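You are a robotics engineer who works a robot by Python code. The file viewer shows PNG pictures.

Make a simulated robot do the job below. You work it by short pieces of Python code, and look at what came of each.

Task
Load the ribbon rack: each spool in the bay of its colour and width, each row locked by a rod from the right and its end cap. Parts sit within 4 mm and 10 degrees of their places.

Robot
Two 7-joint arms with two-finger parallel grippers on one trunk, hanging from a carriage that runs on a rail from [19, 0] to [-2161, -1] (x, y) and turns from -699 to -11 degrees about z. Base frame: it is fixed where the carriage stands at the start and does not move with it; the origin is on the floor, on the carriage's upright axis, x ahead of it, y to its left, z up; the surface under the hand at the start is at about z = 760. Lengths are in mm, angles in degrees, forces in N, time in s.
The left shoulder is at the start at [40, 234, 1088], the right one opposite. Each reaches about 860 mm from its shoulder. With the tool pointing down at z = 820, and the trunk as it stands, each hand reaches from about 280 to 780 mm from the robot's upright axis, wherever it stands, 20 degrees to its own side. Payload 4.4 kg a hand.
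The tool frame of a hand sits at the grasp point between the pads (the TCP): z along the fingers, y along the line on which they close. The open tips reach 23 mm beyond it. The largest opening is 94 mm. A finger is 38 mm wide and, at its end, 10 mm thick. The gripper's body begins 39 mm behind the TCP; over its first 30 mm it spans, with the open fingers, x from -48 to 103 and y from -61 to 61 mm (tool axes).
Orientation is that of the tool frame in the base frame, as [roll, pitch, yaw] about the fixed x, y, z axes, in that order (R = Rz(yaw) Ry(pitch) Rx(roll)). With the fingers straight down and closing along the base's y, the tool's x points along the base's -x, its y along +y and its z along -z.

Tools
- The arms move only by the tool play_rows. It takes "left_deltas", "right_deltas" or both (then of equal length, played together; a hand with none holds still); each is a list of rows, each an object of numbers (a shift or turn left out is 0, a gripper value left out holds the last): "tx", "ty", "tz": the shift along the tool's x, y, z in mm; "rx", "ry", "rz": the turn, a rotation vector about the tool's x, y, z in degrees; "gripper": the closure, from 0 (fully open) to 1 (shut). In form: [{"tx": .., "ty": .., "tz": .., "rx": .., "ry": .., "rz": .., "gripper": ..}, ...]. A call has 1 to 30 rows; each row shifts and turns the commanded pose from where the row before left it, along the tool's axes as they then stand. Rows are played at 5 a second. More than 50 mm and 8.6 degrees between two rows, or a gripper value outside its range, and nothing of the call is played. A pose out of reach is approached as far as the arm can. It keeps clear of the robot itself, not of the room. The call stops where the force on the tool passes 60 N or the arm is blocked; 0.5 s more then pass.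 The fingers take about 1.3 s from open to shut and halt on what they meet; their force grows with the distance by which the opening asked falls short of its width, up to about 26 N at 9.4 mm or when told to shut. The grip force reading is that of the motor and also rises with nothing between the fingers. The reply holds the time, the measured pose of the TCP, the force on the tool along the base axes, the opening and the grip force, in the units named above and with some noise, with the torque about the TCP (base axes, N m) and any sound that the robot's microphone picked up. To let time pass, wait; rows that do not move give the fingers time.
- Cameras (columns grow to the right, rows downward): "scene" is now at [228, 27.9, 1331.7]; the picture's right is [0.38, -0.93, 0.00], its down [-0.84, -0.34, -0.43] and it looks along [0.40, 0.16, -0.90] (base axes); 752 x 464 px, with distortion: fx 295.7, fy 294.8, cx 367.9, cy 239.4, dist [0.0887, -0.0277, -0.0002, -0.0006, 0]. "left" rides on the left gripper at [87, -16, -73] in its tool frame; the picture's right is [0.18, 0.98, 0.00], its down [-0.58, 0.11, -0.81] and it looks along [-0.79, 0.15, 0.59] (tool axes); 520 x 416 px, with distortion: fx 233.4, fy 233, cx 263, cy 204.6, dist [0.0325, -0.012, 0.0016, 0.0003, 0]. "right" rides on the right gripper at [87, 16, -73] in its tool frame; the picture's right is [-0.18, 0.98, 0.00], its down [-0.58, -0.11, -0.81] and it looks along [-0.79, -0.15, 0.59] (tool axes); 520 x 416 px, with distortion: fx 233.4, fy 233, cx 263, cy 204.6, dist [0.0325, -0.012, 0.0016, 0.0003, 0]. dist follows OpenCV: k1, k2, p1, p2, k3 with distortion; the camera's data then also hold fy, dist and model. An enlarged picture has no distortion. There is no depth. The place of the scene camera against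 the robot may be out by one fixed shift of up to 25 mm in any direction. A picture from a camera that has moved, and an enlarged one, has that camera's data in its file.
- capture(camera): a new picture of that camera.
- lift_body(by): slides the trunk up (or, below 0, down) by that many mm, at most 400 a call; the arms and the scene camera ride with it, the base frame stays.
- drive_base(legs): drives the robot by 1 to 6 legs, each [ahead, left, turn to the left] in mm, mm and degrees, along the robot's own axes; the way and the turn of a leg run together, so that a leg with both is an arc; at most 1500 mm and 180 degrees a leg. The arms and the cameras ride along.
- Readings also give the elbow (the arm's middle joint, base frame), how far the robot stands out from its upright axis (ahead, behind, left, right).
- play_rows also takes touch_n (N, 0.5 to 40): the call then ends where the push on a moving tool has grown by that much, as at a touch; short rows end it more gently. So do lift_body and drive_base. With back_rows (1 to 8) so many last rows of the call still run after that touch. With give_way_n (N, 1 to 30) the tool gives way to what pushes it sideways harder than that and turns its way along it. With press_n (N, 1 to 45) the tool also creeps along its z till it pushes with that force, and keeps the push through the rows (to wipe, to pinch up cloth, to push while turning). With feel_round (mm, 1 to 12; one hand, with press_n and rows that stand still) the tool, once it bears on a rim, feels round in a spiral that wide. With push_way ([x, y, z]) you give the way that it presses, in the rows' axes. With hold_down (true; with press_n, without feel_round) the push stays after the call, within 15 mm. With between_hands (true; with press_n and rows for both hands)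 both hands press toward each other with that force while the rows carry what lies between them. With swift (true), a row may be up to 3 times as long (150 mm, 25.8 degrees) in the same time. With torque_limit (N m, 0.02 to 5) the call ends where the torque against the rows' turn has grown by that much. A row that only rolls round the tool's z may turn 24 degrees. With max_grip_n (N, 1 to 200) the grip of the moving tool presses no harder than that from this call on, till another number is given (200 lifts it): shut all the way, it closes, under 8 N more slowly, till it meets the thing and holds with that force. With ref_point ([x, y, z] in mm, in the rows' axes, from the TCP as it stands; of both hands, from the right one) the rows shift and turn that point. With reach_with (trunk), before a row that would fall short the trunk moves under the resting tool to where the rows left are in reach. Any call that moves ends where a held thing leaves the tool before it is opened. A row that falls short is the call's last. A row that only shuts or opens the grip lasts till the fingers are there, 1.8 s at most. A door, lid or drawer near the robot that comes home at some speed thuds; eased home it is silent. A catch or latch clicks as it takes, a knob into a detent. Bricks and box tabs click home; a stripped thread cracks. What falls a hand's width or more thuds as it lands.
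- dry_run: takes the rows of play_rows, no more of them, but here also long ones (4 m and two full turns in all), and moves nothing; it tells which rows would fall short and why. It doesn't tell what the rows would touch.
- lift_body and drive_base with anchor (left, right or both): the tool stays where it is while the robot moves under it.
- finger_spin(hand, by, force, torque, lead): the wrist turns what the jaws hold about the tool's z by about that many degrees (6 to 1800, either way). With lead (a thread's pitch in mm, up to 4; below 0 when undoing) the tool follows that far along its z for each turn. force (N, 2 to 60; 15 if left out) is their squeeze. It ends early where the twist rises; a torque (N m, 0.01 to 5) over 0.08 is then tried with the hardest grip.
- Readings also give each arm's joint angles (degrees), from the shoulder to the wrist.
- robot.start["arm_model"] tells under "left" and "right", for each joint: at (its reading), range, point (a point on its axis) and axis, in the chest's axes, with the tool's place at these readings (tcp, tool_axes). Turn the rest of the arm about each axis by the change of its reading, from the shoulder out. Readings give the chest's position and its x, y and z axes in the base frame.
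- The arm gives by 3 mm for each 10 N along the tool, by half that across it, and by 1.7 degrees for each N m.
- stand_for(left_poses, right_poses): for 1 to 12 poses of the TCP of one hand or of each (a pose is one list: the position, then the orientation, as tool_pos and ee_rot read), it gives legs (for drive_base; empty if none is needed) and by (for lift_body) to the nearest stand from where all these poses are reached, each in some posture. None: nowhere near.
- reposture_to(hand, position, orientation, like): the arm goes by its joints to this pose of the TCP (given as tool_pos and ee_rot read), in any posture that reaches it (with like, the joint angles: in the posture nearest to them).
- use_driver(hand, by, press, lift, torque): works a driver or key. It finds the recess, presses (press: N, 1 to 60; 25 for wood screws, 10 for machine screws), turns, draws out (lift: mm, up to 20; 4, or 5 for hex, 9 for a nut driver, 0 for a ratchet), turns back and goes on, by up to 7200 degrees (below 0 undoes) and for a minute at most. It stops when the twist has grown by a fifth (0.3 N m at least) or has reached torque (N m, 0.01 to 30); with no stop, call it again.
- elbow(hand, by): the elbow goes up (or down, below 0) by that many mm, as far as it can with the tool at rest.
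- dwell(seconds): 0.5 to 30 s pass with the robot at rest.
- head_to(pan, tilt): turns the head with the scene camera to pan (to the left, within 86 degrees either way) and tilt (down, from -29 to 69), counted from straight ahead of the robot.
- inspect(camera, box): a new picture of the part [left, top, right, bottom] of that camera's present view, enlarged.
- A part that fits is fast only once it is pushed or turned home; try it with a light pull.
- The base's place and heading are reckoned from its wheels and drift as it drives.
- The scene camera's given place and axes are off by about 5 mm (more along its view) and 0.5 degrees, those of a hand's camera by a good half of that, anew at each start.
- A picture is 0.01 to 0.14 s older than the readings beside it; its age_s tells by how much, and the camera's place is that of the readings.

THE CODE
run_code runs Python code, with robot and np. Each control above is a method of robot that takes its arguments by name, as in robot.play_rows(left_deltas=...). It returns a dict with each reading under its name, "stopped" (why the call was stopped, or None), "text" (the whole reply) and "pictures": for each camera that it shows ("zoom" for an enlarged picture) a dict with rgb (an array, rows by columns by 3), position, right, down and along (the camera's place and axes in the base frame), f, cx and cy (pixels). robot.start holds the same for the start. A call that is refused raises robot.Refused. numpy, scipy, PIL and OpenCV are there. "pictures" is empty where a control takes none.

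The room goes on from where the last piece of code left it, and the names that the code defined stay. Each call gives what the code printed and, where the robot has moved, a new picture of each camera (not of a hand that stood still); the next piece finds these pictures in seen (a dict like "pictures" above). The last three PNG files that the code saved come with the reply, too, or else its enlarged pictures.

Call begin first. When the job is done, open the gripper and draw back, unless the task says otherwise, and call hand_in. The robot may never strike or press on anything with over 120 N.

Request:
begin()

```text
The code runs in /workdir/runs/start0.
time_s: 0.0
left_tool_pos: [485.6, 411.5, 1050.8]
left_ee_rot: [-180.0, -0.1, 180.0]
left_force: [-0.4, 0.1, 0.2]
left_ft_torque: [-0.01, 0.0, 0.01]
left_finger_gap: 94.1
left_gripper_force: 0.1
left_joint angles: [80.4, 63.9, -56.5, 100.8, 90.4, -115.2, 35.7]
left_elbow: [227.1, 557.2, 1071.3]
right_tool_pos: [471.7, -63.9, 1113.1]
right_ee_rot: [-180.0, -0.1, -179.9]
right_force: [0.1, -0.2, -0.8]
right_ft_torque: [-0.03, 0.02, 0.01]
right_finger_gap: 94.0
right_gripper_force: 0.0
right_joint angles: [95.0, 22.0, -65.4, 99.7, 99.8, -115.2, 80.9]
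right_elbow: [393.5, -345.1, 1131.3]
trunk travel left (down, up): [-225.0, 545.0]
robot x, y, heading: [3.7, -0.0, -0.2]
stands out: [541.0, 94.0, 638.0, 423.0]
chest position: [-0.6, 0.3, 1087.5]
chest axes: [[1.0, 0.0, 0.0], [0.0, 1.0, 0.0], [0.0, 0.0, 1.0]]
head pan, tilt: [22.3, 64.5]
at 0 s; pictures: scene, right, left
```

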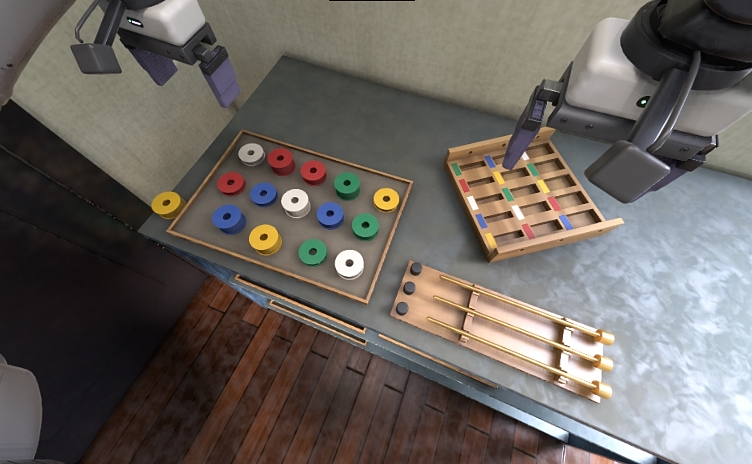

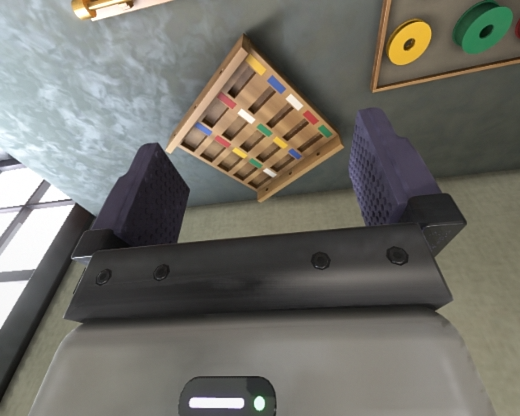

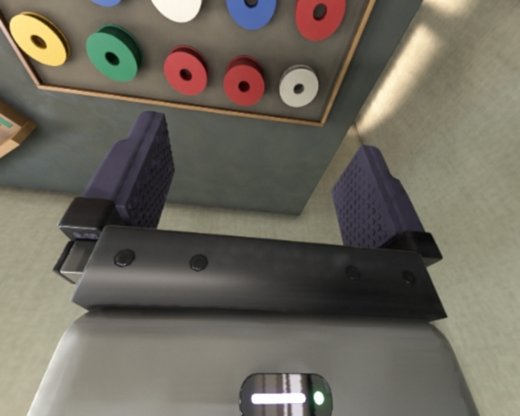

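```python
print(robot.start.keys())
for k,v in robot.start['pictures'].items():
    print(k,{a:(b if a!='rgb' else b.shape) for a,b in v.items()})
print(robot.start['arm_model'])
a=robot.inspect(camera='scene',box=[430,115,640,275])
b=robot.inspect(camera='scene',box=[380,245,630,415])
c=robot.inspect(camera='scene',box=[140,115,420,315])
print(a['text'])
print({k:(v if k!='rgb' else v.shape) for k,v in a['pictures']['zoom'].items()})
```

```text
dict_keys(['stopped', 'text', 'time_s', 'left_tool_pos', 'left_ee_rot', 'left_force', 'left_ft_torque', 'left_finger_gap', 'left_gripper_force', 'left_joint angles', 'left_elbow', 'right_tool_pos', 'right_ee_rot', 'right_force', 'right_ft_torque', 'right_finger_gap', 'right_gripper_force', 'right_joint angles', 'right_elbow', 'trunk travel left (down, up)', 'robot x, y, heading', 'stands out', 'chest position', 'chest axes', 'head pan, tilt', 'pictures', 'arm_model'])
scene {'position': array([ 228. ,   27.9, 1331.7]), 'right': array([ 0.3796, -0.9251,  0.    ]), 'down': array([-0.8353, -0.3427, -0.4299]), 'along': array([ 0.3977,  0.1632, -0.9029]), 'f': 295.7, 'cx': 367.9, 'cy': 239.4, 'fy': 294.8, 'dist': array([ 0.0887, -0.0277, -0.0002, -0.0006,  0.    ]), 'model': 'radial', 'age_s': 0.108, 'rgb': (464, 752, 3)}
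right {'position': array([ 384. ,  -48.3, 1187.3]), 'right': array([ 0.1841,  0.9829, -0.0013]), 'down': array([ 0.5806, -0.1077,  0.8071]), 'along': array([ 0.7931, -0.1493, -0.5905]), 'f': 233.4, 'cx': 263.0, 'cy': 204.6, 'fy': 233.0, 'dist': array([ 0.0325, -0.012 ,  0.0016,  0.0003,  0.    ]), 'model': 'radial', 'age_s': 0.106, 'rgb': (416, 520, 3)}
left {'position': array([ 395.7,  396.7, 1123.6]), 'right': array([-1.827e-01,  9.832e-01, -7.000e-04]), 'down': array([0.581 , 0.1085, 0.8067]), 'along': array([ 0.7931,  0.147 , -0.591 ]), 'f': 233.4, 'cx': 263.0, 'cy': 204.6, 'fy': 233.0, 'dist': array([ 0.0325, -0.012 ,  0.0016,  0.0003,  0.    ]), 'model': 'radial', 'age_s': 0.107, 'rgb': (416, 520, 3)}
{'left': {'at': [80.38, 63.91, -56.51, 100.81, 90.4, -115.17, 35.75], 'range': [[-66.0, 170.0], [-23.0, 147.0], [-147.0, 147.0], [2.0, 144.0], [-164.0, 164.0], [-115.0, 115.0], [-172.0, 172.0]], 'point': [[40.0, 161.4, 0.0], [40.0, 234.3, 0.0], [88.7, 335.2, -8.2], [228.4, 559.2, -14.4], [323.1, 529.6, 30.1], [485.7, 412.5, 124.2], [485.7, 412.5, 69.2]], 'axis': [[0.0, -1.0, 0.0], [0.1672, 0.0, 0.9859], [-0.4337, -0.8981, 0.0735], [0.3492, -0.2427, -0.9051], [-0.7346, 0.5287, -0.4252], [-0.5842, -0.8116, 0.0], [0.0, 0.0, 1.0]], 'slides': [False, False, False, False, False, False, False], 'tcp': [485.7, 412.5, -37.8], 'tool_axes': [[-1.0, 0.0, 0.0], [0.0, 1.0, 0.0], [0.0, 0.0, -1.0]]}, 'right': {'at': [95.01, 22.02, -65.36, 99.73, 99.84, -115.17, 80.94], 'range': [[-66.0, 170.0], [-23.0, 147.0], [-147.0, 147.0], [2.0, 144.0], [-164.0, 164.0], [-115.0, 115.0], [-172.0, 172.0]], 'point': [[40.0, -161.4, 0.0], [40.0, -234.4, 0.0], [143.8, -276.5, 9.1], [395.3, -348.4, 44.3], [440.2, -262.4, 93.4], [471.8, -64.5, 187.5], [471.8, -64.5, 132.5]], 'axis': [[0.0, -1.0, 0.0], [0.0874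, 0.0, -0.9962], [0.9235, -0.3749, 0.081], [-0.2351, -0.3866, 0.8918], [0.1425, 0.8939, 0.425], [0.9875, -0.1576, 0.0004], [0.0004, -0.0003, -1.0]], 'slides': [False, False, False, False, False, False, False], 'tcp': [471.8, -64.6, 25.5], 'tool_axes': [[-1.0, 0.0001, -0.0004], [0.0001, 1.0, -0.0003], [0.0004, -0.0003, -1.0]]}}
2.90 times; it has an f, cx and cy of its own
{'position': array([ 228. ,   27.9, 1331.7]), 'right': array([ 0.3796, -0.9251,  0.    ]), 'down': array([-0.8353, -0.3427, -0.4299]), 'along': array([ 0.3977,  0.1632, -0.9029]), 'f': 857.9, 'cx': -88.4, 'cy': 355.7, 'age_s': 0.108, 'rgb': (459, 752, 3)}
at 0 s; pictures: 002_zoom.png, 003_zoom.png, 004_zoom.png
```

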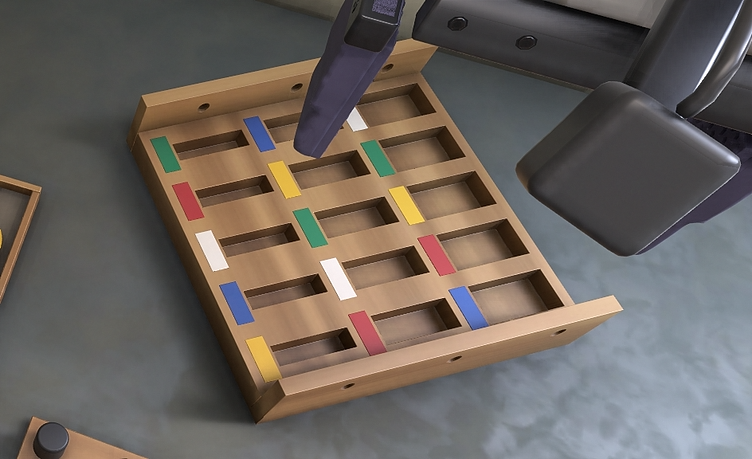

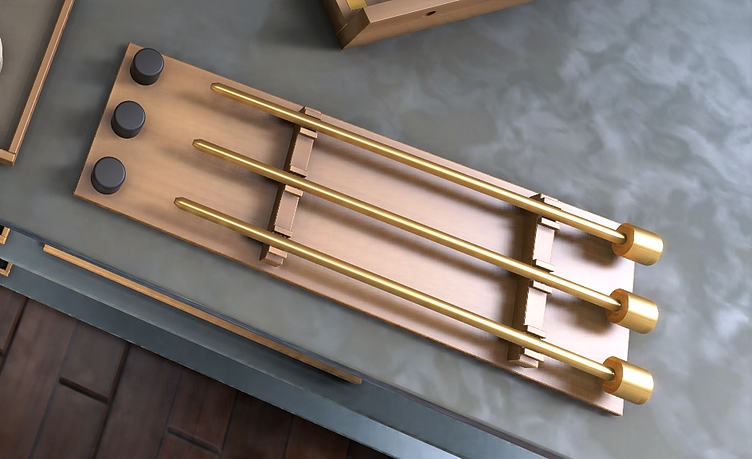

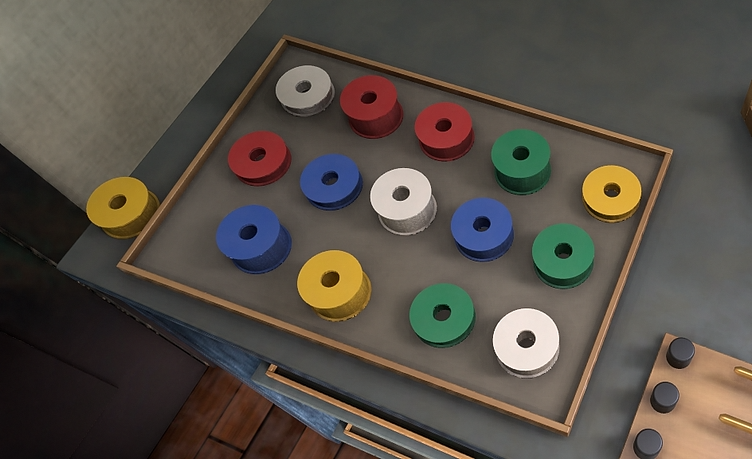

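```python
import cv2
from scipy.spatial.transform import Rotation as Rot
from PIL import Image
np.set_printoptions(precision=2,suppress=True,linewidth=160)
def Kof(p): return np.array([[p['f'],0,p['cx']],[0,p.get('fy',p['f']),p['cy']],[0,0,1.]])
def Dof(p): return np.array(p.get('dist',np.zeros(5)),float)
def Rof(p): return np.array([p['right'],p['down'],p['along']],float)  # base->cam
def ray(p,uv):
    n=cv2.undistortPointsIter(np.array(uv,float).reshape(-1,1,2),Kof(p),Dof(p),None,None,(cv2.TERM_CRITERIA_COUNT,30,1e-9)).reshape(-1,2)
    d=np.c_[n,np.ones(len(n))]@Rof(p)
    return d/np.linalg.norm(d,axis=1,keepdims=True)
def hit(p,uv,z):
    d=ray(p,uv); o=np.array(p['position'],float)
    return o+d*((z-o[2])/d[:,2])[:,None]
def proj(p,P):
    P=np.array(P,float).reshape(-1,3)
    c=(P-np.array(p['position']))@Rof(p).T
    return cv2.projectPoints(c,np.zeros(3),np.zeros(3),Kof(p),Dof(p))[0].reshape(-1,2)
def tri(obs):
    A=np.zeros((3,3));b=np.zeros(3)
    for p,uv in obs:
        d=ray(p,[uv])[0];M=np.eye(3)-np.outer(d,d);A+=M;b+=M@np.array(p['position'])
    X=np.linalg.solve(A,b)
    return X,[np.round(proj(p,X)[0]-np.array(uv),1).tolist() for p,uv in obs]
def save(img,name):
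    Image.fromarray(np.ascontiguousarray(img)).save(name)
za,zb,zc=[x['pictures']['zoom'] for x in (a,b,c)]
print('rack'); print(hit(za,[[257,421],[128,148]],760))
print(hit(za,[[284,396],[622,311],[143,107],[437,46]],810))
print('holes',hit(za,[[348,385],[455,359],[560,332]],795))
print('board',hit(zb,[[130,43],[74,194],[623,414]],768))
print('caps',hit(zb,[[147,63],[127,116],[108,172]],785))
print('rod',hit(zb,[[212,87],[194,143],[175,202],[660,250],[657,316],[651,388]],795))
print('tray',hit(zc,[[284,36],[673,150],[568,433],[118,265]],770))
print(hit(zc,[[118,201],[303,87],[368,97],[443,124],[521,152],[611,189],[257,154],[330,177],[401,193],[481,223],[564,250],[248,232],[330,278],[442,312],[526,339]],785))
print(hit(zc,[[87,205],[149,198],[493,339],[559,339]],785))
s=robot.start['pictures']['scene']
print('table',hit(s,[[284,54],[138,232],[752,180],[700,462]],760))
```

```text
rack
[[ 525.55 -115.9   760.  ]
 [ 725.88   37.07  760.  ]]
[[ 523.72 -115.92  810.  ]
 [ 675.67 -318.71  810.  ]
 [ 725.54   36.63  810.  ]
 [ 878.09 -167.21  810.  ]]
holes [[ 556.87 -158.74  795.  ]
 [ 604.72 -223.72  795.  ]
 [ 654.26 -289.25  795.  ]]
board [[ 464.74   32.54  768.  ]
 [ 345.69   32.22  768.  ]
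 [ 348.68 -325.02  768.  ]]
caps [[447.77  16.33 785.  ]
 [405.72  16.9  785.  ]
 [364.38  16.14 785.  ]]
rod [[ 444.08  -30.28  795.  ]
 [ 401.87  -30.24  795.  ]
 [ 360.05  -30.17  795.  ]
 [ 447.67 -322.1   795.  ]
 [ 406.24 -322.92  795.  ]
 [ 363.38 -322.26  795.  ]]
tray [[635.88 533.47 770.  ]
 [652.76  89.85 770.  ]
 [349.75  78.94 770.  ]
 [336.1  521.02 770.  ]]
[[388.32 551.08 785.  ]
 [572.45 463.86 785.  ]
 [586.28 395.82 785.  ]
 [584.6  309.86 785.  ]
 [583.01 224.27 785.  ]
 [576.32 128.08 785.  ]
 [483.48 460.58 785.  ]
 [487.18 381.11 785.  ]
 [496.92 309.77 785.  ]
 [495.97 225.84 785.  ]
 [498.92 144.16 785.  ]
 [406.24 419.37 785.  ]
 [394.04 325.49 785.  ]
 [402.43 218.67 785.  ]
 [407.22 141.2  785.  ]]
[[373.72 575.08 785.  ]
 [402.09 526.25 785.  ]
 [396.56 167.18 785.  ]
 [417.88 115.21 785.  ]]
table [[ 942.1   584.8   760.  ]
 [ 314.18  579.73  760.  ]
 [ 934.78 -595.79  760.  ]
 [ 325.93 -470.18  760.  ]]
at 0 s; pictures: none, as the robot has not moved
```

```python
from scipy.optimize import least_squares
AM=robot.start['arm_model']
def fk_chest(h,q,allp=False):
    m=AM[h];R=np.eye(3);t=np.zeros(3);pts=[]
    for i in range(7):
        ax=np.array(m['axis'][i]);ax=ax/np.linalg.norm(ax);p=np.array(m['point'][i])
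        pts.append(R@p+t)
        Ri=Rot.from_rotvec(ax*np.radians(q[i]-m['at'][i])).as_matrix()
        t=t+R@(p-Ri@p);R=R@Ri
    P=R@np.array(m['tcp'])+t; Rt=R@np.array(m['tool_axes']).T
    return (P,Rt,np.array(pts)) if allp else (P,Rt)
def Rz(a): return Rot.from_euler('z',a,degrees=True).as_matrix()
def Ry(a): return Rot.from_euler('y',a,degrees=True).as_matrix()
def Rx(a): return Rot.from_euler('x',a,degrees=True).as_matrix()
def rpy2R(e): return Rot.from_euler('xyz',e,degrees=True).as_matrix()
def R2rpy(R): return Rot.from_matrix(R).as_euler('xyz',degrees=True)
ST=dict(robot.start)
def upd(r):
    for k,v in r.items():
        if k not in('pictures',): ST[k]=v
    return r
def pose(h): return np.array(ST[h+'_tool_pos'],float),rpy2R(ST[h+'_ee_rot'])
def show(h=None):
    for k in ([h] if h else ['left','right']):
        print(k,np.array(ST[k+'_tool_pos']),np.array(ST[k+'_ee_rot']),'F',np.array(ST[k+'_force']),'gap',ST[k+'_finger_gap'],'gf',ST[k+'_gripper_force'],'q',np.array(ST[k+'_joint angles']).round(0))
    if not h: print('base',ST['robot x, y, heading'],'chest',ST['chest position'],'t',ST['time_s'],'stopped',ST['stopped'])
for h in('left','right'):
    P,R,pts=fk_chest(h,AM[h]['at'],True);print(P,R2rpy(R))
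    P,R,pts=fk_chest(h,[0]*7,True);print(P,R);print(pts)
r=robot.inspect(camera='scene',box=[40,0,260,130])
r=robot.inspect(camera='scene',box=[490,0,752,220])
```

```text
[485.7 412.5 -37.8] [180.   0. 180.]
[  39.94  234.18 -862.06] [[-1. -0. -0.]
 [-0.  1. -0.]
 [ 0. -0. -1.]]
[[  40.    161.4     0.  ]
 [  40.    234.3     0.  ]
 [  40.05  234.32 -112.34]
 [  71.31  234.27 -374.55]
 [  40.    234.28 -478.68]
 [  39.94  234.2  -700.06]
 [  39.94  234.2  -755.06]]
[471.8 -64.6  25.5] [-179.98    0.02  179.99]
[  40.11 -234.42 -862.  ] [[-1.  0.  0.]
 [ 0.  1.  0.]
 [-0.  0. -1.]]
[[  40.   -161.4     0.  ]
 [  40.   -234.4     0.  ]
 [  40.   -234.36 -112.38]
 [  71.31 -234.4  -374.45]
 [  40.06 -234.38 -478.6 ]
 [  40.1  -234.39 -700.  ]
 [  40.13 -234.36 -755.  ]]
at 0 s; pictures: 005_zoom.png, 006_zoom.png
```

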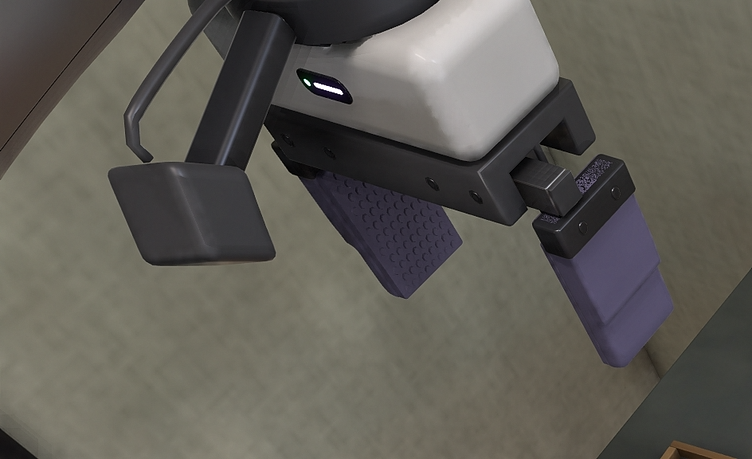

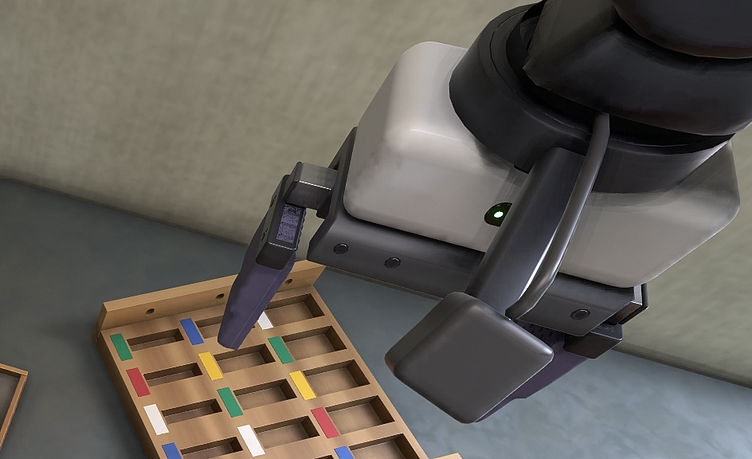

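```python
from scipy.spatial.transform import Slerp
def mkrows(P0,R0,wps,step=40,rstep=7.5,n=None,ease=True):
    rows=[];P=np.array(P0,float);R=R0.copy()
    for (P1,R1) in wps:
        P1=np.array(P1,float)
        rv=Rot.from_matrix(R.T@R1).as_rotvec()
        k=n or max(1,int(np.ceil(max(np.linalg.norm(P1-P)/step,np.degrees(np.linalg.norm(rv))/rstep))))
        dP=(P1-P)/k;dR=Rot.from_rotvec(rv/k).as_matrix();r=np.degrees(rv/k)
        for i in range(k):
            t=R.T@dP
            rows.append(dict(tx=float(t[0]),ty=float(t[1]),tz=float(t[2]),rx=float(r[0]),ry=float(r[1]),rz=float(r[2])))
            R=R@dR
        P=P1;R=R1.copy()
    return rows
def play(h,rows,**kw):
    r=None
    for i in range(0,len(rows),30):
        r=upd(robot.play_rows(**{h+'_deltas':rows[i:i+30]},**kw))
        if r['stopped']: print('STOPPED',r['stopped']);break
    return r
def dry(h,wps):
    P,R=pose(h)
    return robot.dry_run(**{h+'_deltas':mkrows(P,R,wps,step=60,rstep=15)})['text']
def err(h,P1,R1):
    P,R=pose(h);return np.array(P1)-P,np.degrees(Rot.from_matrix(R1@R.T).as_rotvec())
def goto(h,P1,R1=None,step=40,rstep=7.5,via=(),**kw):
    P,R=pose(h)
    if R1 is None:R1=R
    r=play(h,mkrows(P,R,list(via)+[(P1,R1)],step,rstep),**kw)
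    e=err(h,P1,R1)
    if np.linalg.norm(e[0])>2.5 or np.linalg.norm(e[1])>1.2: print('  goto err',h,e[0],e[1])
    return r
def Rdown(yaw=0,pitch=0):
    # yaw: heading of the tool's -x (camera looks that way); pitch>0 leans the fingers toward that heading (camera side goes low)
    return Rz(yaw)@Ry(-pitch)@np.diag([-1.,1,-1])
print(Rdown(0,20))
print(dry('right',[([560,-140,960],Rdown(-20,-20))]))
r=upd(robot.lift_body(by=60));print(r['text'])
```

```text
[[-0.94  0.    0.34]
 [ 0.    1.    0.  ]
 [-0.34  0.   -0.94]]
every row is in reach
time_s: 1.3
left_tool_pos: [486.1, 412.5, 1108.9]
left_ee_rot: [-180.0, -0.2, 180.0]
left_force: [0.5, -0.7, -0.6]
left_ft_torque: [0.01, -0.01, 0.03]
left_finger_gap: 94.1
left_gripper_force: 0.1
left_joint angles: [80.6, 63.9, -56.6, 100.7, 90.5, -115.3, 35.7]
left_elbow: [228.8, 558.6, 1132.4]
right_tool_pos: [472.3, -64.2, 1173.5]
right_ee_rot: [-180.0, -0.1, -179.9]
right_force: [0.0, -0.1, -0.7]
right_ft_torque: [0.0, -0.04, -0.03]
right_finger_gap: 94.0
right_gripper_force: 0.0
right_joint angles: [95.1, 22.0, -65.3, 99.6, 99.9, -115.3, 80.9]
right_elbow: [392.5, -349.8, 1191.2]
trunk travel left (down, up): [-285.0, 485.0]
robot x, y, heading: [3.7, -0.0, -0.2]
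stands out: [541.0, 94.0, 637.0, 423.0]
chest position: [-0.2, 0.6, 1146.3]
chest axes: [[1.0, 0.0, -0.0003], [0.0, 1.0, -0.0001], [0.0003, 0.0001, 1.0]]
head pan, tilt: [22.3, 64.5]
at 1 s; pictures: scene, right, left
```

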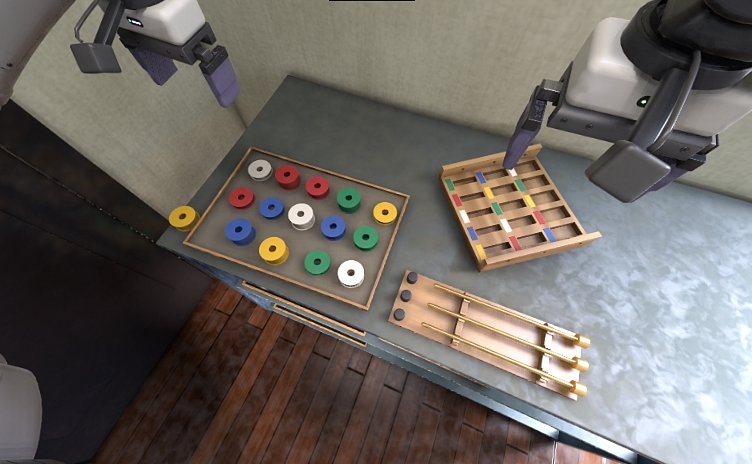

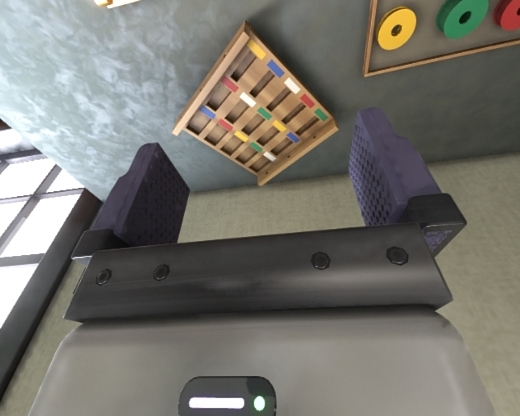

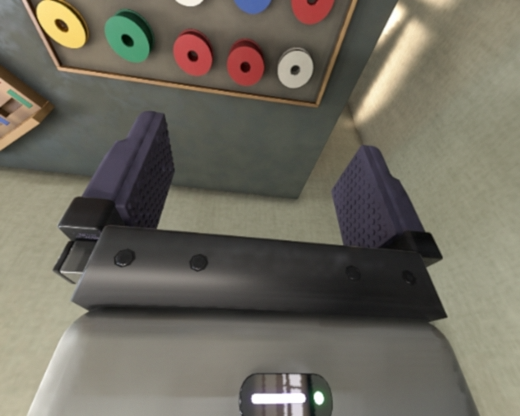

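```python
ims=[]
for pan,tilt in[(70,35),(-60,40),(0,20)]:
    r=upd(robot.head_to(pan=pan,tilt=tilt))
    p=robot.capture(camera='scene')['pictures']['scene'];ims.append(p)
    save(p['rgb'],f'look{len(ims)}.png')
r=upd(robot.head_to(pan=0,tilt=55))
```

```text
at 8 s; pictures: scene, look1.png, look2.png, look3.png
```

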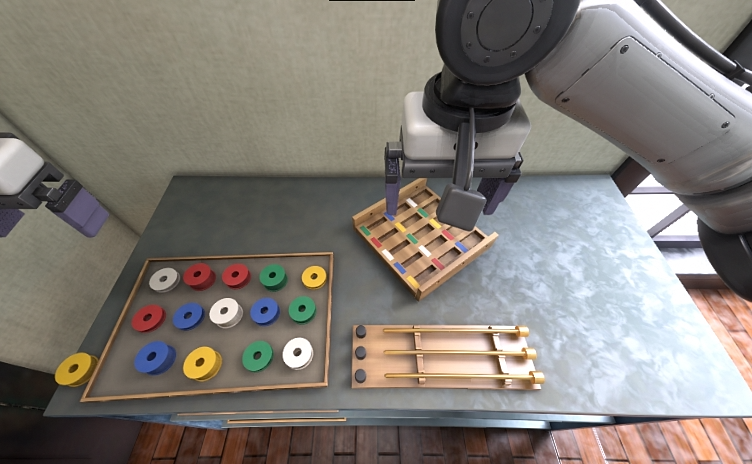

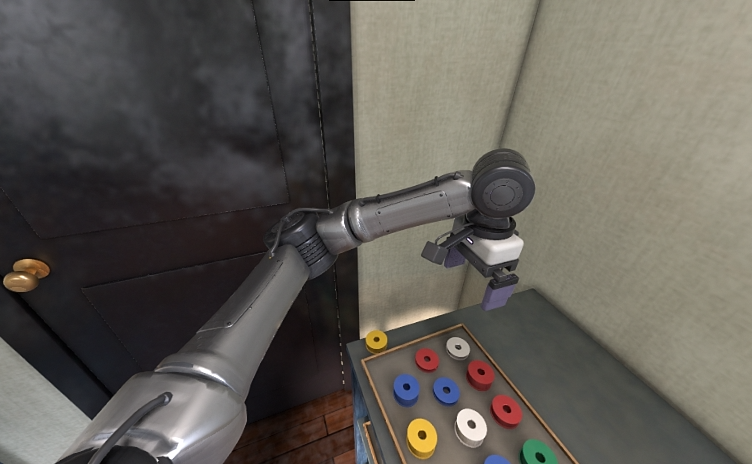

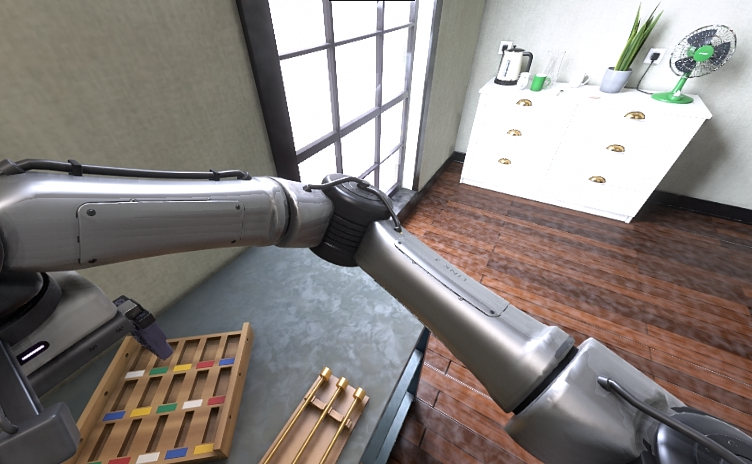

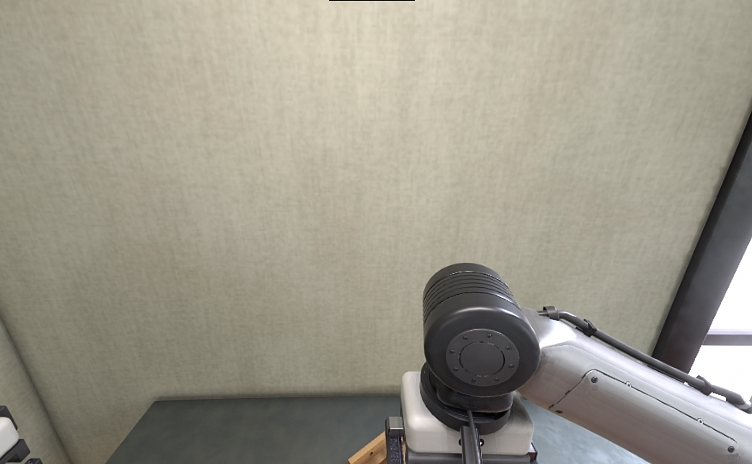

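```python
print('left wall floor',hit(ims[0],[[345,390],[250,425]],0))
print('back wall floor',hit(ims[1],[[452,160],[420,200]],0))
for p,uv in[(ims[0],[505,130]),(ims[2],[20,365])]:
    d=ray(p,[uv])[0];print(p['position'],d/d[0])
print('door knob dir',ims[0]['position'],ray(ims[0],[[20,280]]))
p=seen['scene'];print(hit(p,[[173,176],[610,175],[44,416]],760))
print(dry('right',[([560,-140,960],Rdown(-20,-20))]))
goto('right',[560,-140,960],Rdown(-20,-20));show()
```

```text
left wall floor [[360.17 875.68   0.  ]
 [-70.02 877.93   0.  ]]
back wall floor [[  941.79 -3181.36     0.  ]
 [  933.4  -2267.32     0.  ]]
[ 198.1  104.8 1438.8] [ 1.    1.05 -0.36]
[ 279.9   -0.2 1469.1] [ 1.    1.36 -0.89]
door knob dir [ 198.1  104.8 1438.8] [[-0.52  0.72 -0.45]]
[[ 931.53  583.39  760.  ]
 [ 931.05 -721.12  760.  ]
 [ 313.49  576.74  760.  ]]
every row is in reach
left [ 485.9  413.2 1110.2] [-180.    -0.1  180. ] F [ 0.  -0.6 -0.5] gap 94.1 gf 0.1 q [  81.   64.  -57.  101.   91. -115.   36.]
right [ 559.4 -138.7  960.7] [-179.9  -19.9  160. ] F [ 0.3  0.  -0.6] gap 94.0 gf 0.1 q [ 85.  29. -87.  80. 104. -96.  72.]
base [3.7, -0.0, -0.2] chest [0.1, 0.7, 1146.0] t 10.4 stopped None
at 10 s; pictures: scene, right
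```

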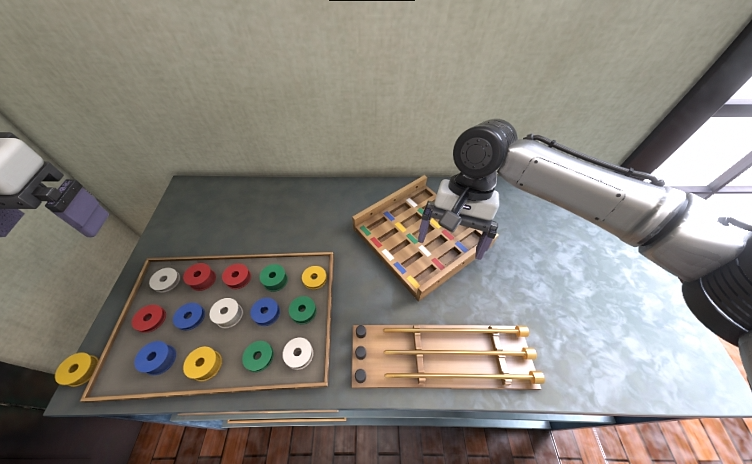

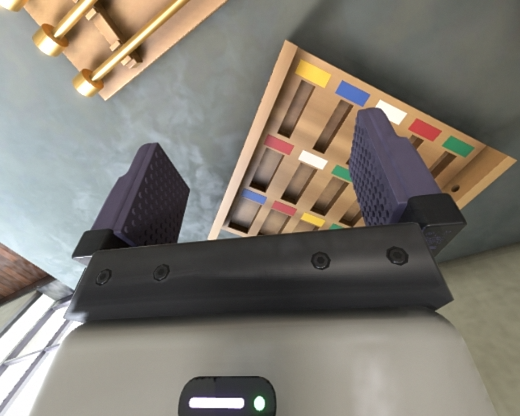

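```python
DS=[]
def snap(h,name=None,keep=True):
    r=upd(robot.dwell(seconds=0.5))
    p=robot.capture(camera=h)['pictures'][h]
    if h!='scene': p['tool']=pose(h);p['q']=ST[h+'_joint angles']
    p['h']=h;p['base']=ST['robot x, y, heading'];p['chest']=ST['chest position']
    if keep:DS.append(p)
    if name: save(p['rgb'],name)
    return p
def mosaic(ims,name,cols=2,scale=1):
    ims=[cv2.resize(i,None,fx=scale,fy=scale,interpolation=cv2.INTER_CUBIC) if scale!=1 else i for i in ims]
    H=max(i.shape[0] for i in ims);W=max(i.shape[1] for i in ims)
    rows=(len(ims)+cols-1)//cols;M=np.zeros((rows*H,cols*W,3),np.uint8)
    for k,i in enumerate(ims): M[k//cols*H:k//cols*H+i.shape[0],k%cols*W:k%cols*W+i.shape[1]]=i
    save(M,name)
def safe_goto(h,P,R,**kw):
    t=dry(h,list(kw.get('via',()))+[(P,R)])
    if 'every row is in reach' not in t: print('SKIP',P,t);return False
    goto(h,P,R,**kw);return True
views=[([600,-140,1000],Rdown(0,-10)),([620,-60,1000],Rdown(-45,-10)),([630,-240,980],Rdown(45,-10)),([580,-200,900],Rdown(37,0)),([600,-80,920],Rdown(-45,0)),([560,-140,1000],Rdown(0,0))]
ims=[]
for P,R in views:
    if safe_goto('right',P,R): ims.append(snap('right')['rgb']);show('right')
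mosaic(ims,'m.png',3)
```

```text
goto err right [ 0.4  3.6 -0.1] [-0.1  -0.2  -0.18]
right [ 599.5 -143.3  999.9] [ 179.9  -10.2 -179.9] F [-0.1  0.2  0.4] gap 94.0 gf 0.2 q [ 90.  25. -88.  74.  97. -98.  50.]
right [621.5 -59.5 999.8] [179.7  -9.8 134.9] F [ 0.  -1.  -0.4] gap 94.0 gf 0.1 q [ 89.  16. -87.  66.  98. -91.  96.]
right [ 630.5 -239.2  981.2] [-179.9  -10.1 -135. ] F [ 0.3 -0.5 -0.2] gap 94.0 gf 0.1 q [ 89.  31. -91.  70.  89. -99.  -6.]
right [ 579.7 -200.3  899.7] [-180.    -0.1 -143.2] F [ 0.1 -0.4  0.6] gap 94.0 gf 0.0 q [ 80.  37. -90.  88.  82. -84.  15.]
right [597.8 -79.8 920.5] [180.   -0.3 135.1] F [0.2 0.4 0.2] gap 94.0 gf 0.0 q [ 80.  21. -86.  78.  82. -88. 102.]
right [ 560.8 -141.3  999.8] [ 179.9    0.2 -179.9] F [-0.8 -1.  -1. ] gap 94.0 gf 0.1 q [ 86.  32. -83.  93.  87. -95.  60.]
at 25 s; pictures: scene, right, m.png
```

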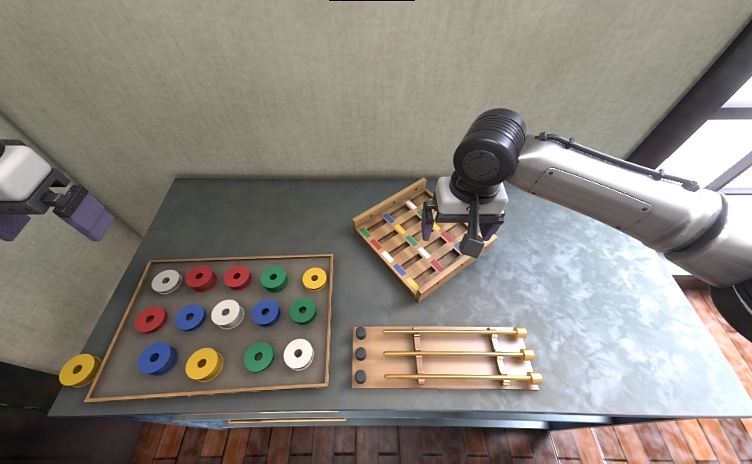

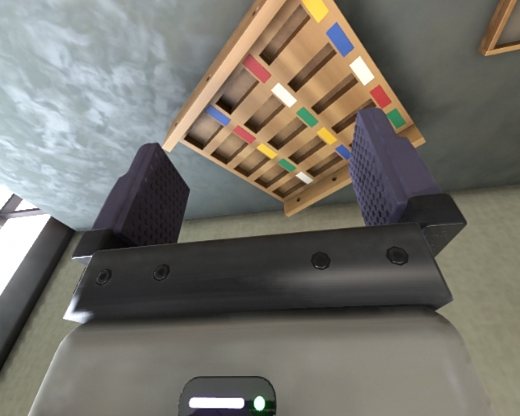

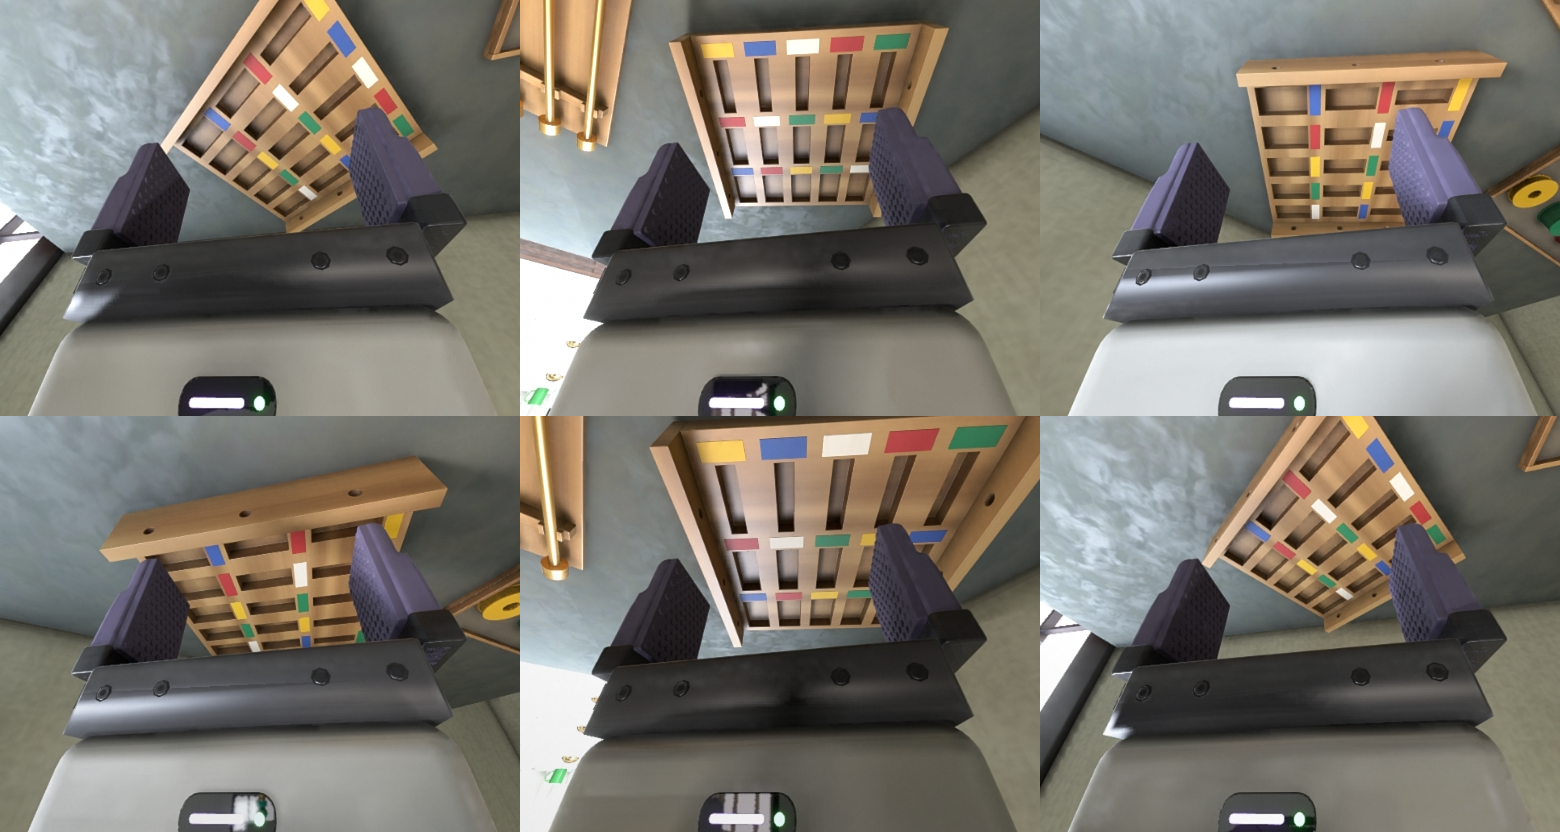

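```python
L00=hit(za,[[165,154],[263,358],[467,307],[311,228]],780);print(L00)
X,e=tri([(DS[1],(198,51)),(DS[4],(202,34)),(DS[2],(420,95)),(za,(263,358))]);print(X,e)
X2,e=tri([(DS[1],(371,42)),(DS[4],(459,21)),(DS[0],(402,126)),(za,(165,154))]);print(X2,e)
X3,e=tri([(DS[1],(222,171)),(DS[4],(235,181)),(DS[2],(275,99)),(DS[3],(214,139)),(za,(467,307))]);print(X3,e)
print(np.linalg.norm(X2-X)/4,np.linalg.norm(X3-X)/2,np.degrees(np.arctan2(*(X2-X)[1::-1])))
def rectify(p,O,ex,ey,w,h,s=3):
    # picture of the plane O+ex*a+ey*b ; a in [-w/2,w/2] (columns), b in [-h/2,h/2] (rows)
    W=int(w*s);H=int(h*s)
    A,B=np.meshgrid((np.arange(W)-(W-1)/2)/s,(np.arange(H)-(H-1)/2)/s)
    P=np.array(O,float)+A[...,None]*np.array(ex)+B[...,None]*np.array(ey)
    c=(P-np.array(p['position']))@Rof(p).T
    z=np.maximum(c[...,2],1e-3);x=c[...,0]/z;y=c[...,1]/z
    k1,k2,p1,p2,k3=Dof(p);r2=x*x+y*y;f=1+k1*r2+k2*r2*r2
    xd=x*f+2*p1*x*y+p2*(r2+2*x*x);yd=y*f+p1*(r2+2*y*y)+2*p2*x*y
    U=xd*p['f']+p['cx'];V=yd*p.get('fy',p['f'])+p['cy'];bad=(r2>2.6)|(c[...,2]<1);U[bad]=-10
    return cv2.remap(p['rgb'],U.astype(np.float32),V.astype(np.float32),cv2.INTER_CUBIC)
ang=np.degrees(np.arctan2(*(X2-X)[1::-1]));U=Rz(ang)[:,0];V=-Rz(ang)[:,1]
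O=(X2+X3)/2
mosaic([rectify(p,O+25*V,-U,-V,280,280,1.8) for p in DS[:5]+[za]],'m.png',3)
```

```text
[[ 713.91    7.62  780.  ]
 [ 564.22 -104.31  780.  ]
 [ 661.87 -233.51  780.  ]
 [ 687.53 -114.46  780.  ]]
[551.01 -91.19 791.24] [[-0.2, 4.5], [-0.5, 12.8], [1.6, 0.3], [-16.9, 2.5]]
[689.38  16.59 802.3 ] [[-5.2, 4.3], [-7.6, 13.5], [3.7, 0.5], [-12.0, 1.5]]
[ 648.   -219.87  787.97] [[0.9, 2.5], [-1.6, 4.2], [-0.2, 0.5], [-0.9, -1.5], [-15.5, 4.0]]
43.935733595540505 80.58537521000137 37.91713297159142
at 25 s; pictures: m.png
```

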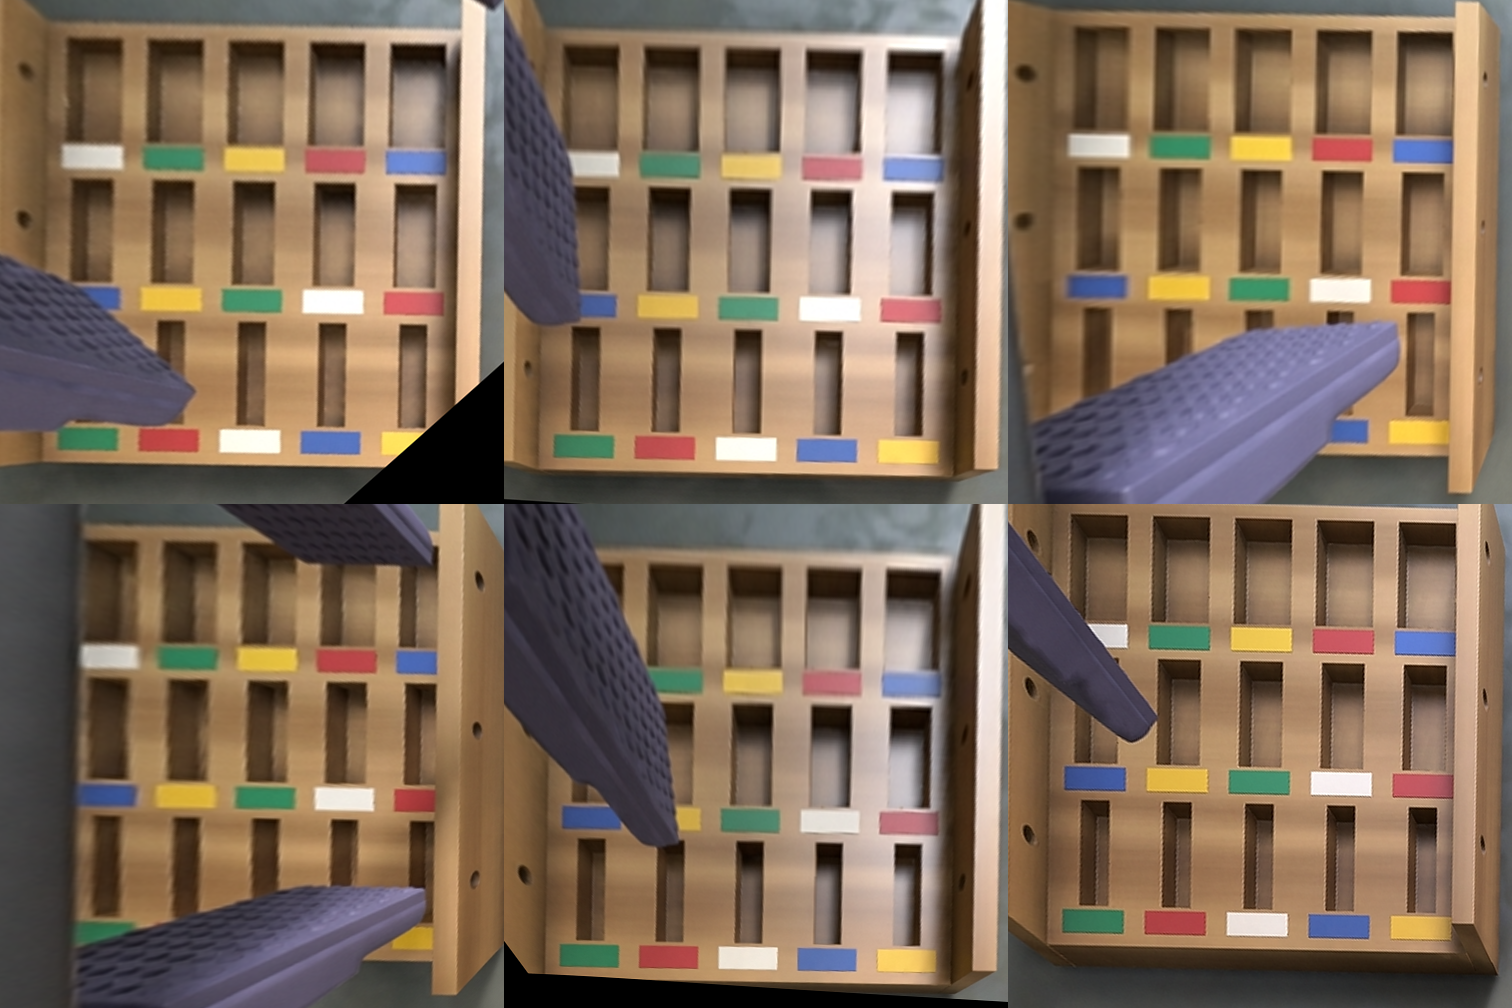

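```python
LAB=[['green','red','white','blue','yellow'],['blue','yellow','green','white','red'],['white','green','yellow','red','blue']]
RK=dict(O=np.array([O[0],O[1],790.]),ang=ang,pu=45.,pv=80.)   # O = centre of label row 1, col 2
def UV(a=None):
    a=RK['ang'] if a is None else a
    return Rz(a)[:,0],-Rz(a)[:,1]
def labpos(i,j,rk=None):
    rk=rk or RK;U,V=UV(rk['ang']);return rk['O']+(2-j)*rk['pu']*U+(i-1)*rk['pv']*V
def colmask(img,c):
    hsv=cv2.cvtColor(img,cv2.COLOR_RGB2HSV).astype(int);H,S,Vv=hsv[...,0],hsv[...,1],hsv[...,2]
    if c=='green':return (H>55)&(H<95)&(S>60)
    if c=='blue':return (H>100)&(H<120)&(S>75)&(Vv>70)
    if c=='red':return ((H>168)|(H<3))&(S>80)
    if c=='yellow':return (H>=19)&(H<32)&(S>110)&(Vv>150)
    if c=='white':return (S<35)&(Vv>170)
CAL={'left':np.zeros(6),'right':np.zeros(6),'scene':np.zeros(6)}
def corr(p,cal=None):
    cal=CAL[p['h']] if cal is None else cal
    Rc=Rof(p);u,s,vt=np.linalg.svd(Rc);Rc=u@vt
    q=dict(p);R2=Rot.from_rotvec(np.radians(cal[3:6])).as_matrix()@Rc
    if p['h']=='scene': q['position']=np.array(p['position'])+Rz(p['base'][2])@cal[:3]+(Rc.T@cal[6:9] if len(cal)>6 else 0)
    else: q['position']=np.array(p['position'])+Rc.T@cal[:3]
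    q['right'],q['down'],q['along']=R2
    return q
def detect_labels(p,win=(70,50)):
    U,V=UV();out=[];pc=corr(p);s=4
    for i in range(3):
        for j in range(5):
            C=labpos(i,j);img=rectify(pc,C,-U,-V,win[0],win[1],s)
            m=colmask(img,LAB[i][j]).astype(np.uint8)
            n,lb,st,ce=cv2.connectedComponentsWithStats(m)
            if n<2:continue
            k=1+np.argmax(st[1:,4]);x,y,w,h,ar=st[k]
            if not(30<w/s<39 and 11<h/s<18 and ar/(w*h)>0.8) or x==0 or y==0 or x+w>=img.shape[1] or y+h>=img.shape[0]:continue
            # sub-pixel: soft weights between label colour and surroundings
            mk=(lb==k).astype(np.uint8);inner=cv2.erode(mk,np.ones((9,9)));
            a=(ce[k][0]-(img.shape[1]-1)/2)/s;b=(ce[k][1]-(img.shape[0]-1)/2)/s
            out.append((i,j,proj(pc,C-a*U-b*V)[0],w/s,h/s))
    return out
def fit(DSx,hands=('right',),verbose=True,sp=0.7,sr=0.15):
    nP=len(DSx)
    def unpack(x):
        rk=dict(O=x[:3],ang=x[3],pu=x[4],pv=x[5]);cal={h:x[6+6*k:12+6*k] for k,h in enumerate(hands)}
        return rk,cal,x[6+6*len(hands):].reshape(nP,6)
    def res(x):
        rk,cal,d=unpack(x);r=[]
        for p,dd in zip(DSx,d):
            if not p['lab']:continue
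            q=corr(p,cal[p['h']]);q['position']=q['position']+dd[:3]
            q['right'],q['down'],q['along']=Rof(q)@Rot.from_rotvec(np.radians(dd[3:])).as_matrix()
            r.append(((proj(q,[labpos(i,j,rk) for i,j,*_ in p['lab']])-np.array([l[2] for l in p['lab']]))/0.3).ravel())
        r.append((d[:,:3]/sp).ravel());r.append((d[:,3:]/sr).ravel())
        for h in hands: r.append(cal[h][:3]/(15 if h=='scene' else 3));r.append(cal[h][3:]/(0.5 if h=='scene' else .35))
        return np.concatenate(r)
    x0=np.r_[RK['O'],RK['ang'],RK['pu'],RK['pv'],np.concatenate([CAL[h] for h in hands]),np.zeros(6*nP)]
    s=least_squares(res,x0,loss='soft_l1',f_scale=2)
    rk,cal,d=unpack(s.x)
    sd=np.sqrt(np.diag(np.linalg.inv(s.jac.T@s.jac)))
    if verbose: print(rk,cal,'rms',np.sqrt(np.mean(s.fun**2)));print('sd',sd[:6+6*len(hands)]);print(d)
    return rk,cal
for it in range(2):
    for p in DS: p['lab']=detect_labels(p)
    print([len(p['lab']) for p in DS])
    rk,cal=fit(DS);RK.update(rk);CAL.update(cal)
```

```text
[13, 12, 11, 6, 11, 13]
{'O': array([673.82, -96.25, 782.25]), 'ang': np.float64(37.043471477654904), 'pu': np.float64(46.59300010446847), 'pv': np.float64(81.09111406058202)} {'right': array([ 2.12, -0.16,  2.13, -0.13, -0.1 ,  0.04])} rms 0.5887172983189934
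sd [0.75 0.81 3.   0.32 0.39 0.66 1.26 2.06 2.36 0.1  0.25 0.23]
[[ 0.24  0.32 -0.09 -0.01  0.02 -0.01]
 [ 0.02  0.34 -0.13 -0.04  0.01  0.01]
 [-0.32 -0.36 -0.13  0.05 -0.06 -0.02]
 [ 0.18  0.38 -0.22 -0.02 -0.04 -0.01]
 [-0.09 -0.31  0.26  0.09 -0.02  0.03]
 [-0.03 -0.37  0.31  0.    0.03 -0.01]]
[12, 12, 9, 6, 12, 12]
{'O': array([673.83, -96.36, 782.39]), 'ang': np.float64(37.023187948508806), 'pu': np.float64(46.55257017615263), 'pv': np.float64(81.0430033597995)} {'right': array([ 2.11, -0.17,  2.32, -0.12, -0.1 ,  0.03])} rms 0.6491047235784431
sd [0.75 0.82 2.99 0.32 0.39 0.67 1.26 2.07 2.38 0.1  0.25 0.23]
[[ 0.21  0.31 -0.03 -0.02  0.01  0.01]
 [ 0.01  0.34 -0.11 -0.03  0.01  0.02]
 [-0.35 -0.31 -0.1   0.06 -0.06 -0.03]
 [ 0.21  0.36 -0.24 -0.01 -0.02 -0.03]
 [-0.07 -0.33  0.19  0.08 -0.    0.03]
 [-0.02 -0.36  0.29  0.    0.03 -0.01]]
at 25 s; pictures: none, as the robot has not moved
```

```python
snap('scene')
goto('right',[480,-220,1000],Rdown(0,0))
print(robot.stand_for(right_poses=[[820,-135,830]+list(R2rpy(Rdown(-53,0)))])['text'])
print(robot.stand_for(left_poses=[[820,-135,830]+list(R2rpy(Rdown(-53,0)))])['text'])
snap('scene')
r=upd(robot.drive_base(legs=[[0,0,10]]));print(r['text'])
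```

```text
legs: [[15.6, 0.0, 0.0], [0.0, 0.0, 60.0]]
by: -100.0
legs: [[15.6, 0.0, 0.0], [0.0, 0.0, -90.0]]
by: -100.0
time_s: 27.8
left_tool_pos: [407.5, 490.1, 1109.9]
left_ee_rot: [-179.9, 0.0, -170.1]
left_force: [0.2, -0.2, 0.1]
left_ft_torque: [0.0, 0.03, -0.04]
left_finger_gap: 94.1
left_gripper_force: 0.0
left_joint angles: [79.0, 64.1, -56.0, 101.2, 89.9, -114.6, 35.7]
left_elbow: [126.8, 594.1, 1134.9]
right_tool_pos: [511.0, -132.3, 1001.1]
right_ee_rot: [-179.7, 0.0, -170.0]
right_force: [0.5, -0.1, 0.2]
right_ft_torque: [0.01, -0.01, -0.02]
right_finger_gap: 94.0
right_gripper_force: 0.1
right_joint angles: [84.3, 48.7, -81.3, 113.0, 88.1, -95.8, 63.9]
right_elbow: [388.8, -435.8, 1133.6]
trunk travel left (down, up): [-292.0, 478.0]
robot x, y, heading: [2.8, -0.1, 10.1]
stands out: [541.0, 94.0, 638.0, 567.0]
chest position: [0.7, -0.1, 1155.6]
chest axes: [[0.985, 0.1726, 0.0001], [-0.1726, 0.985, -0.0004], [-0.0002, 0.0004, 1.0]]
head pan, tilt: [-0.1, 55.1]
at 28 s; pictures: scene, right, left
```

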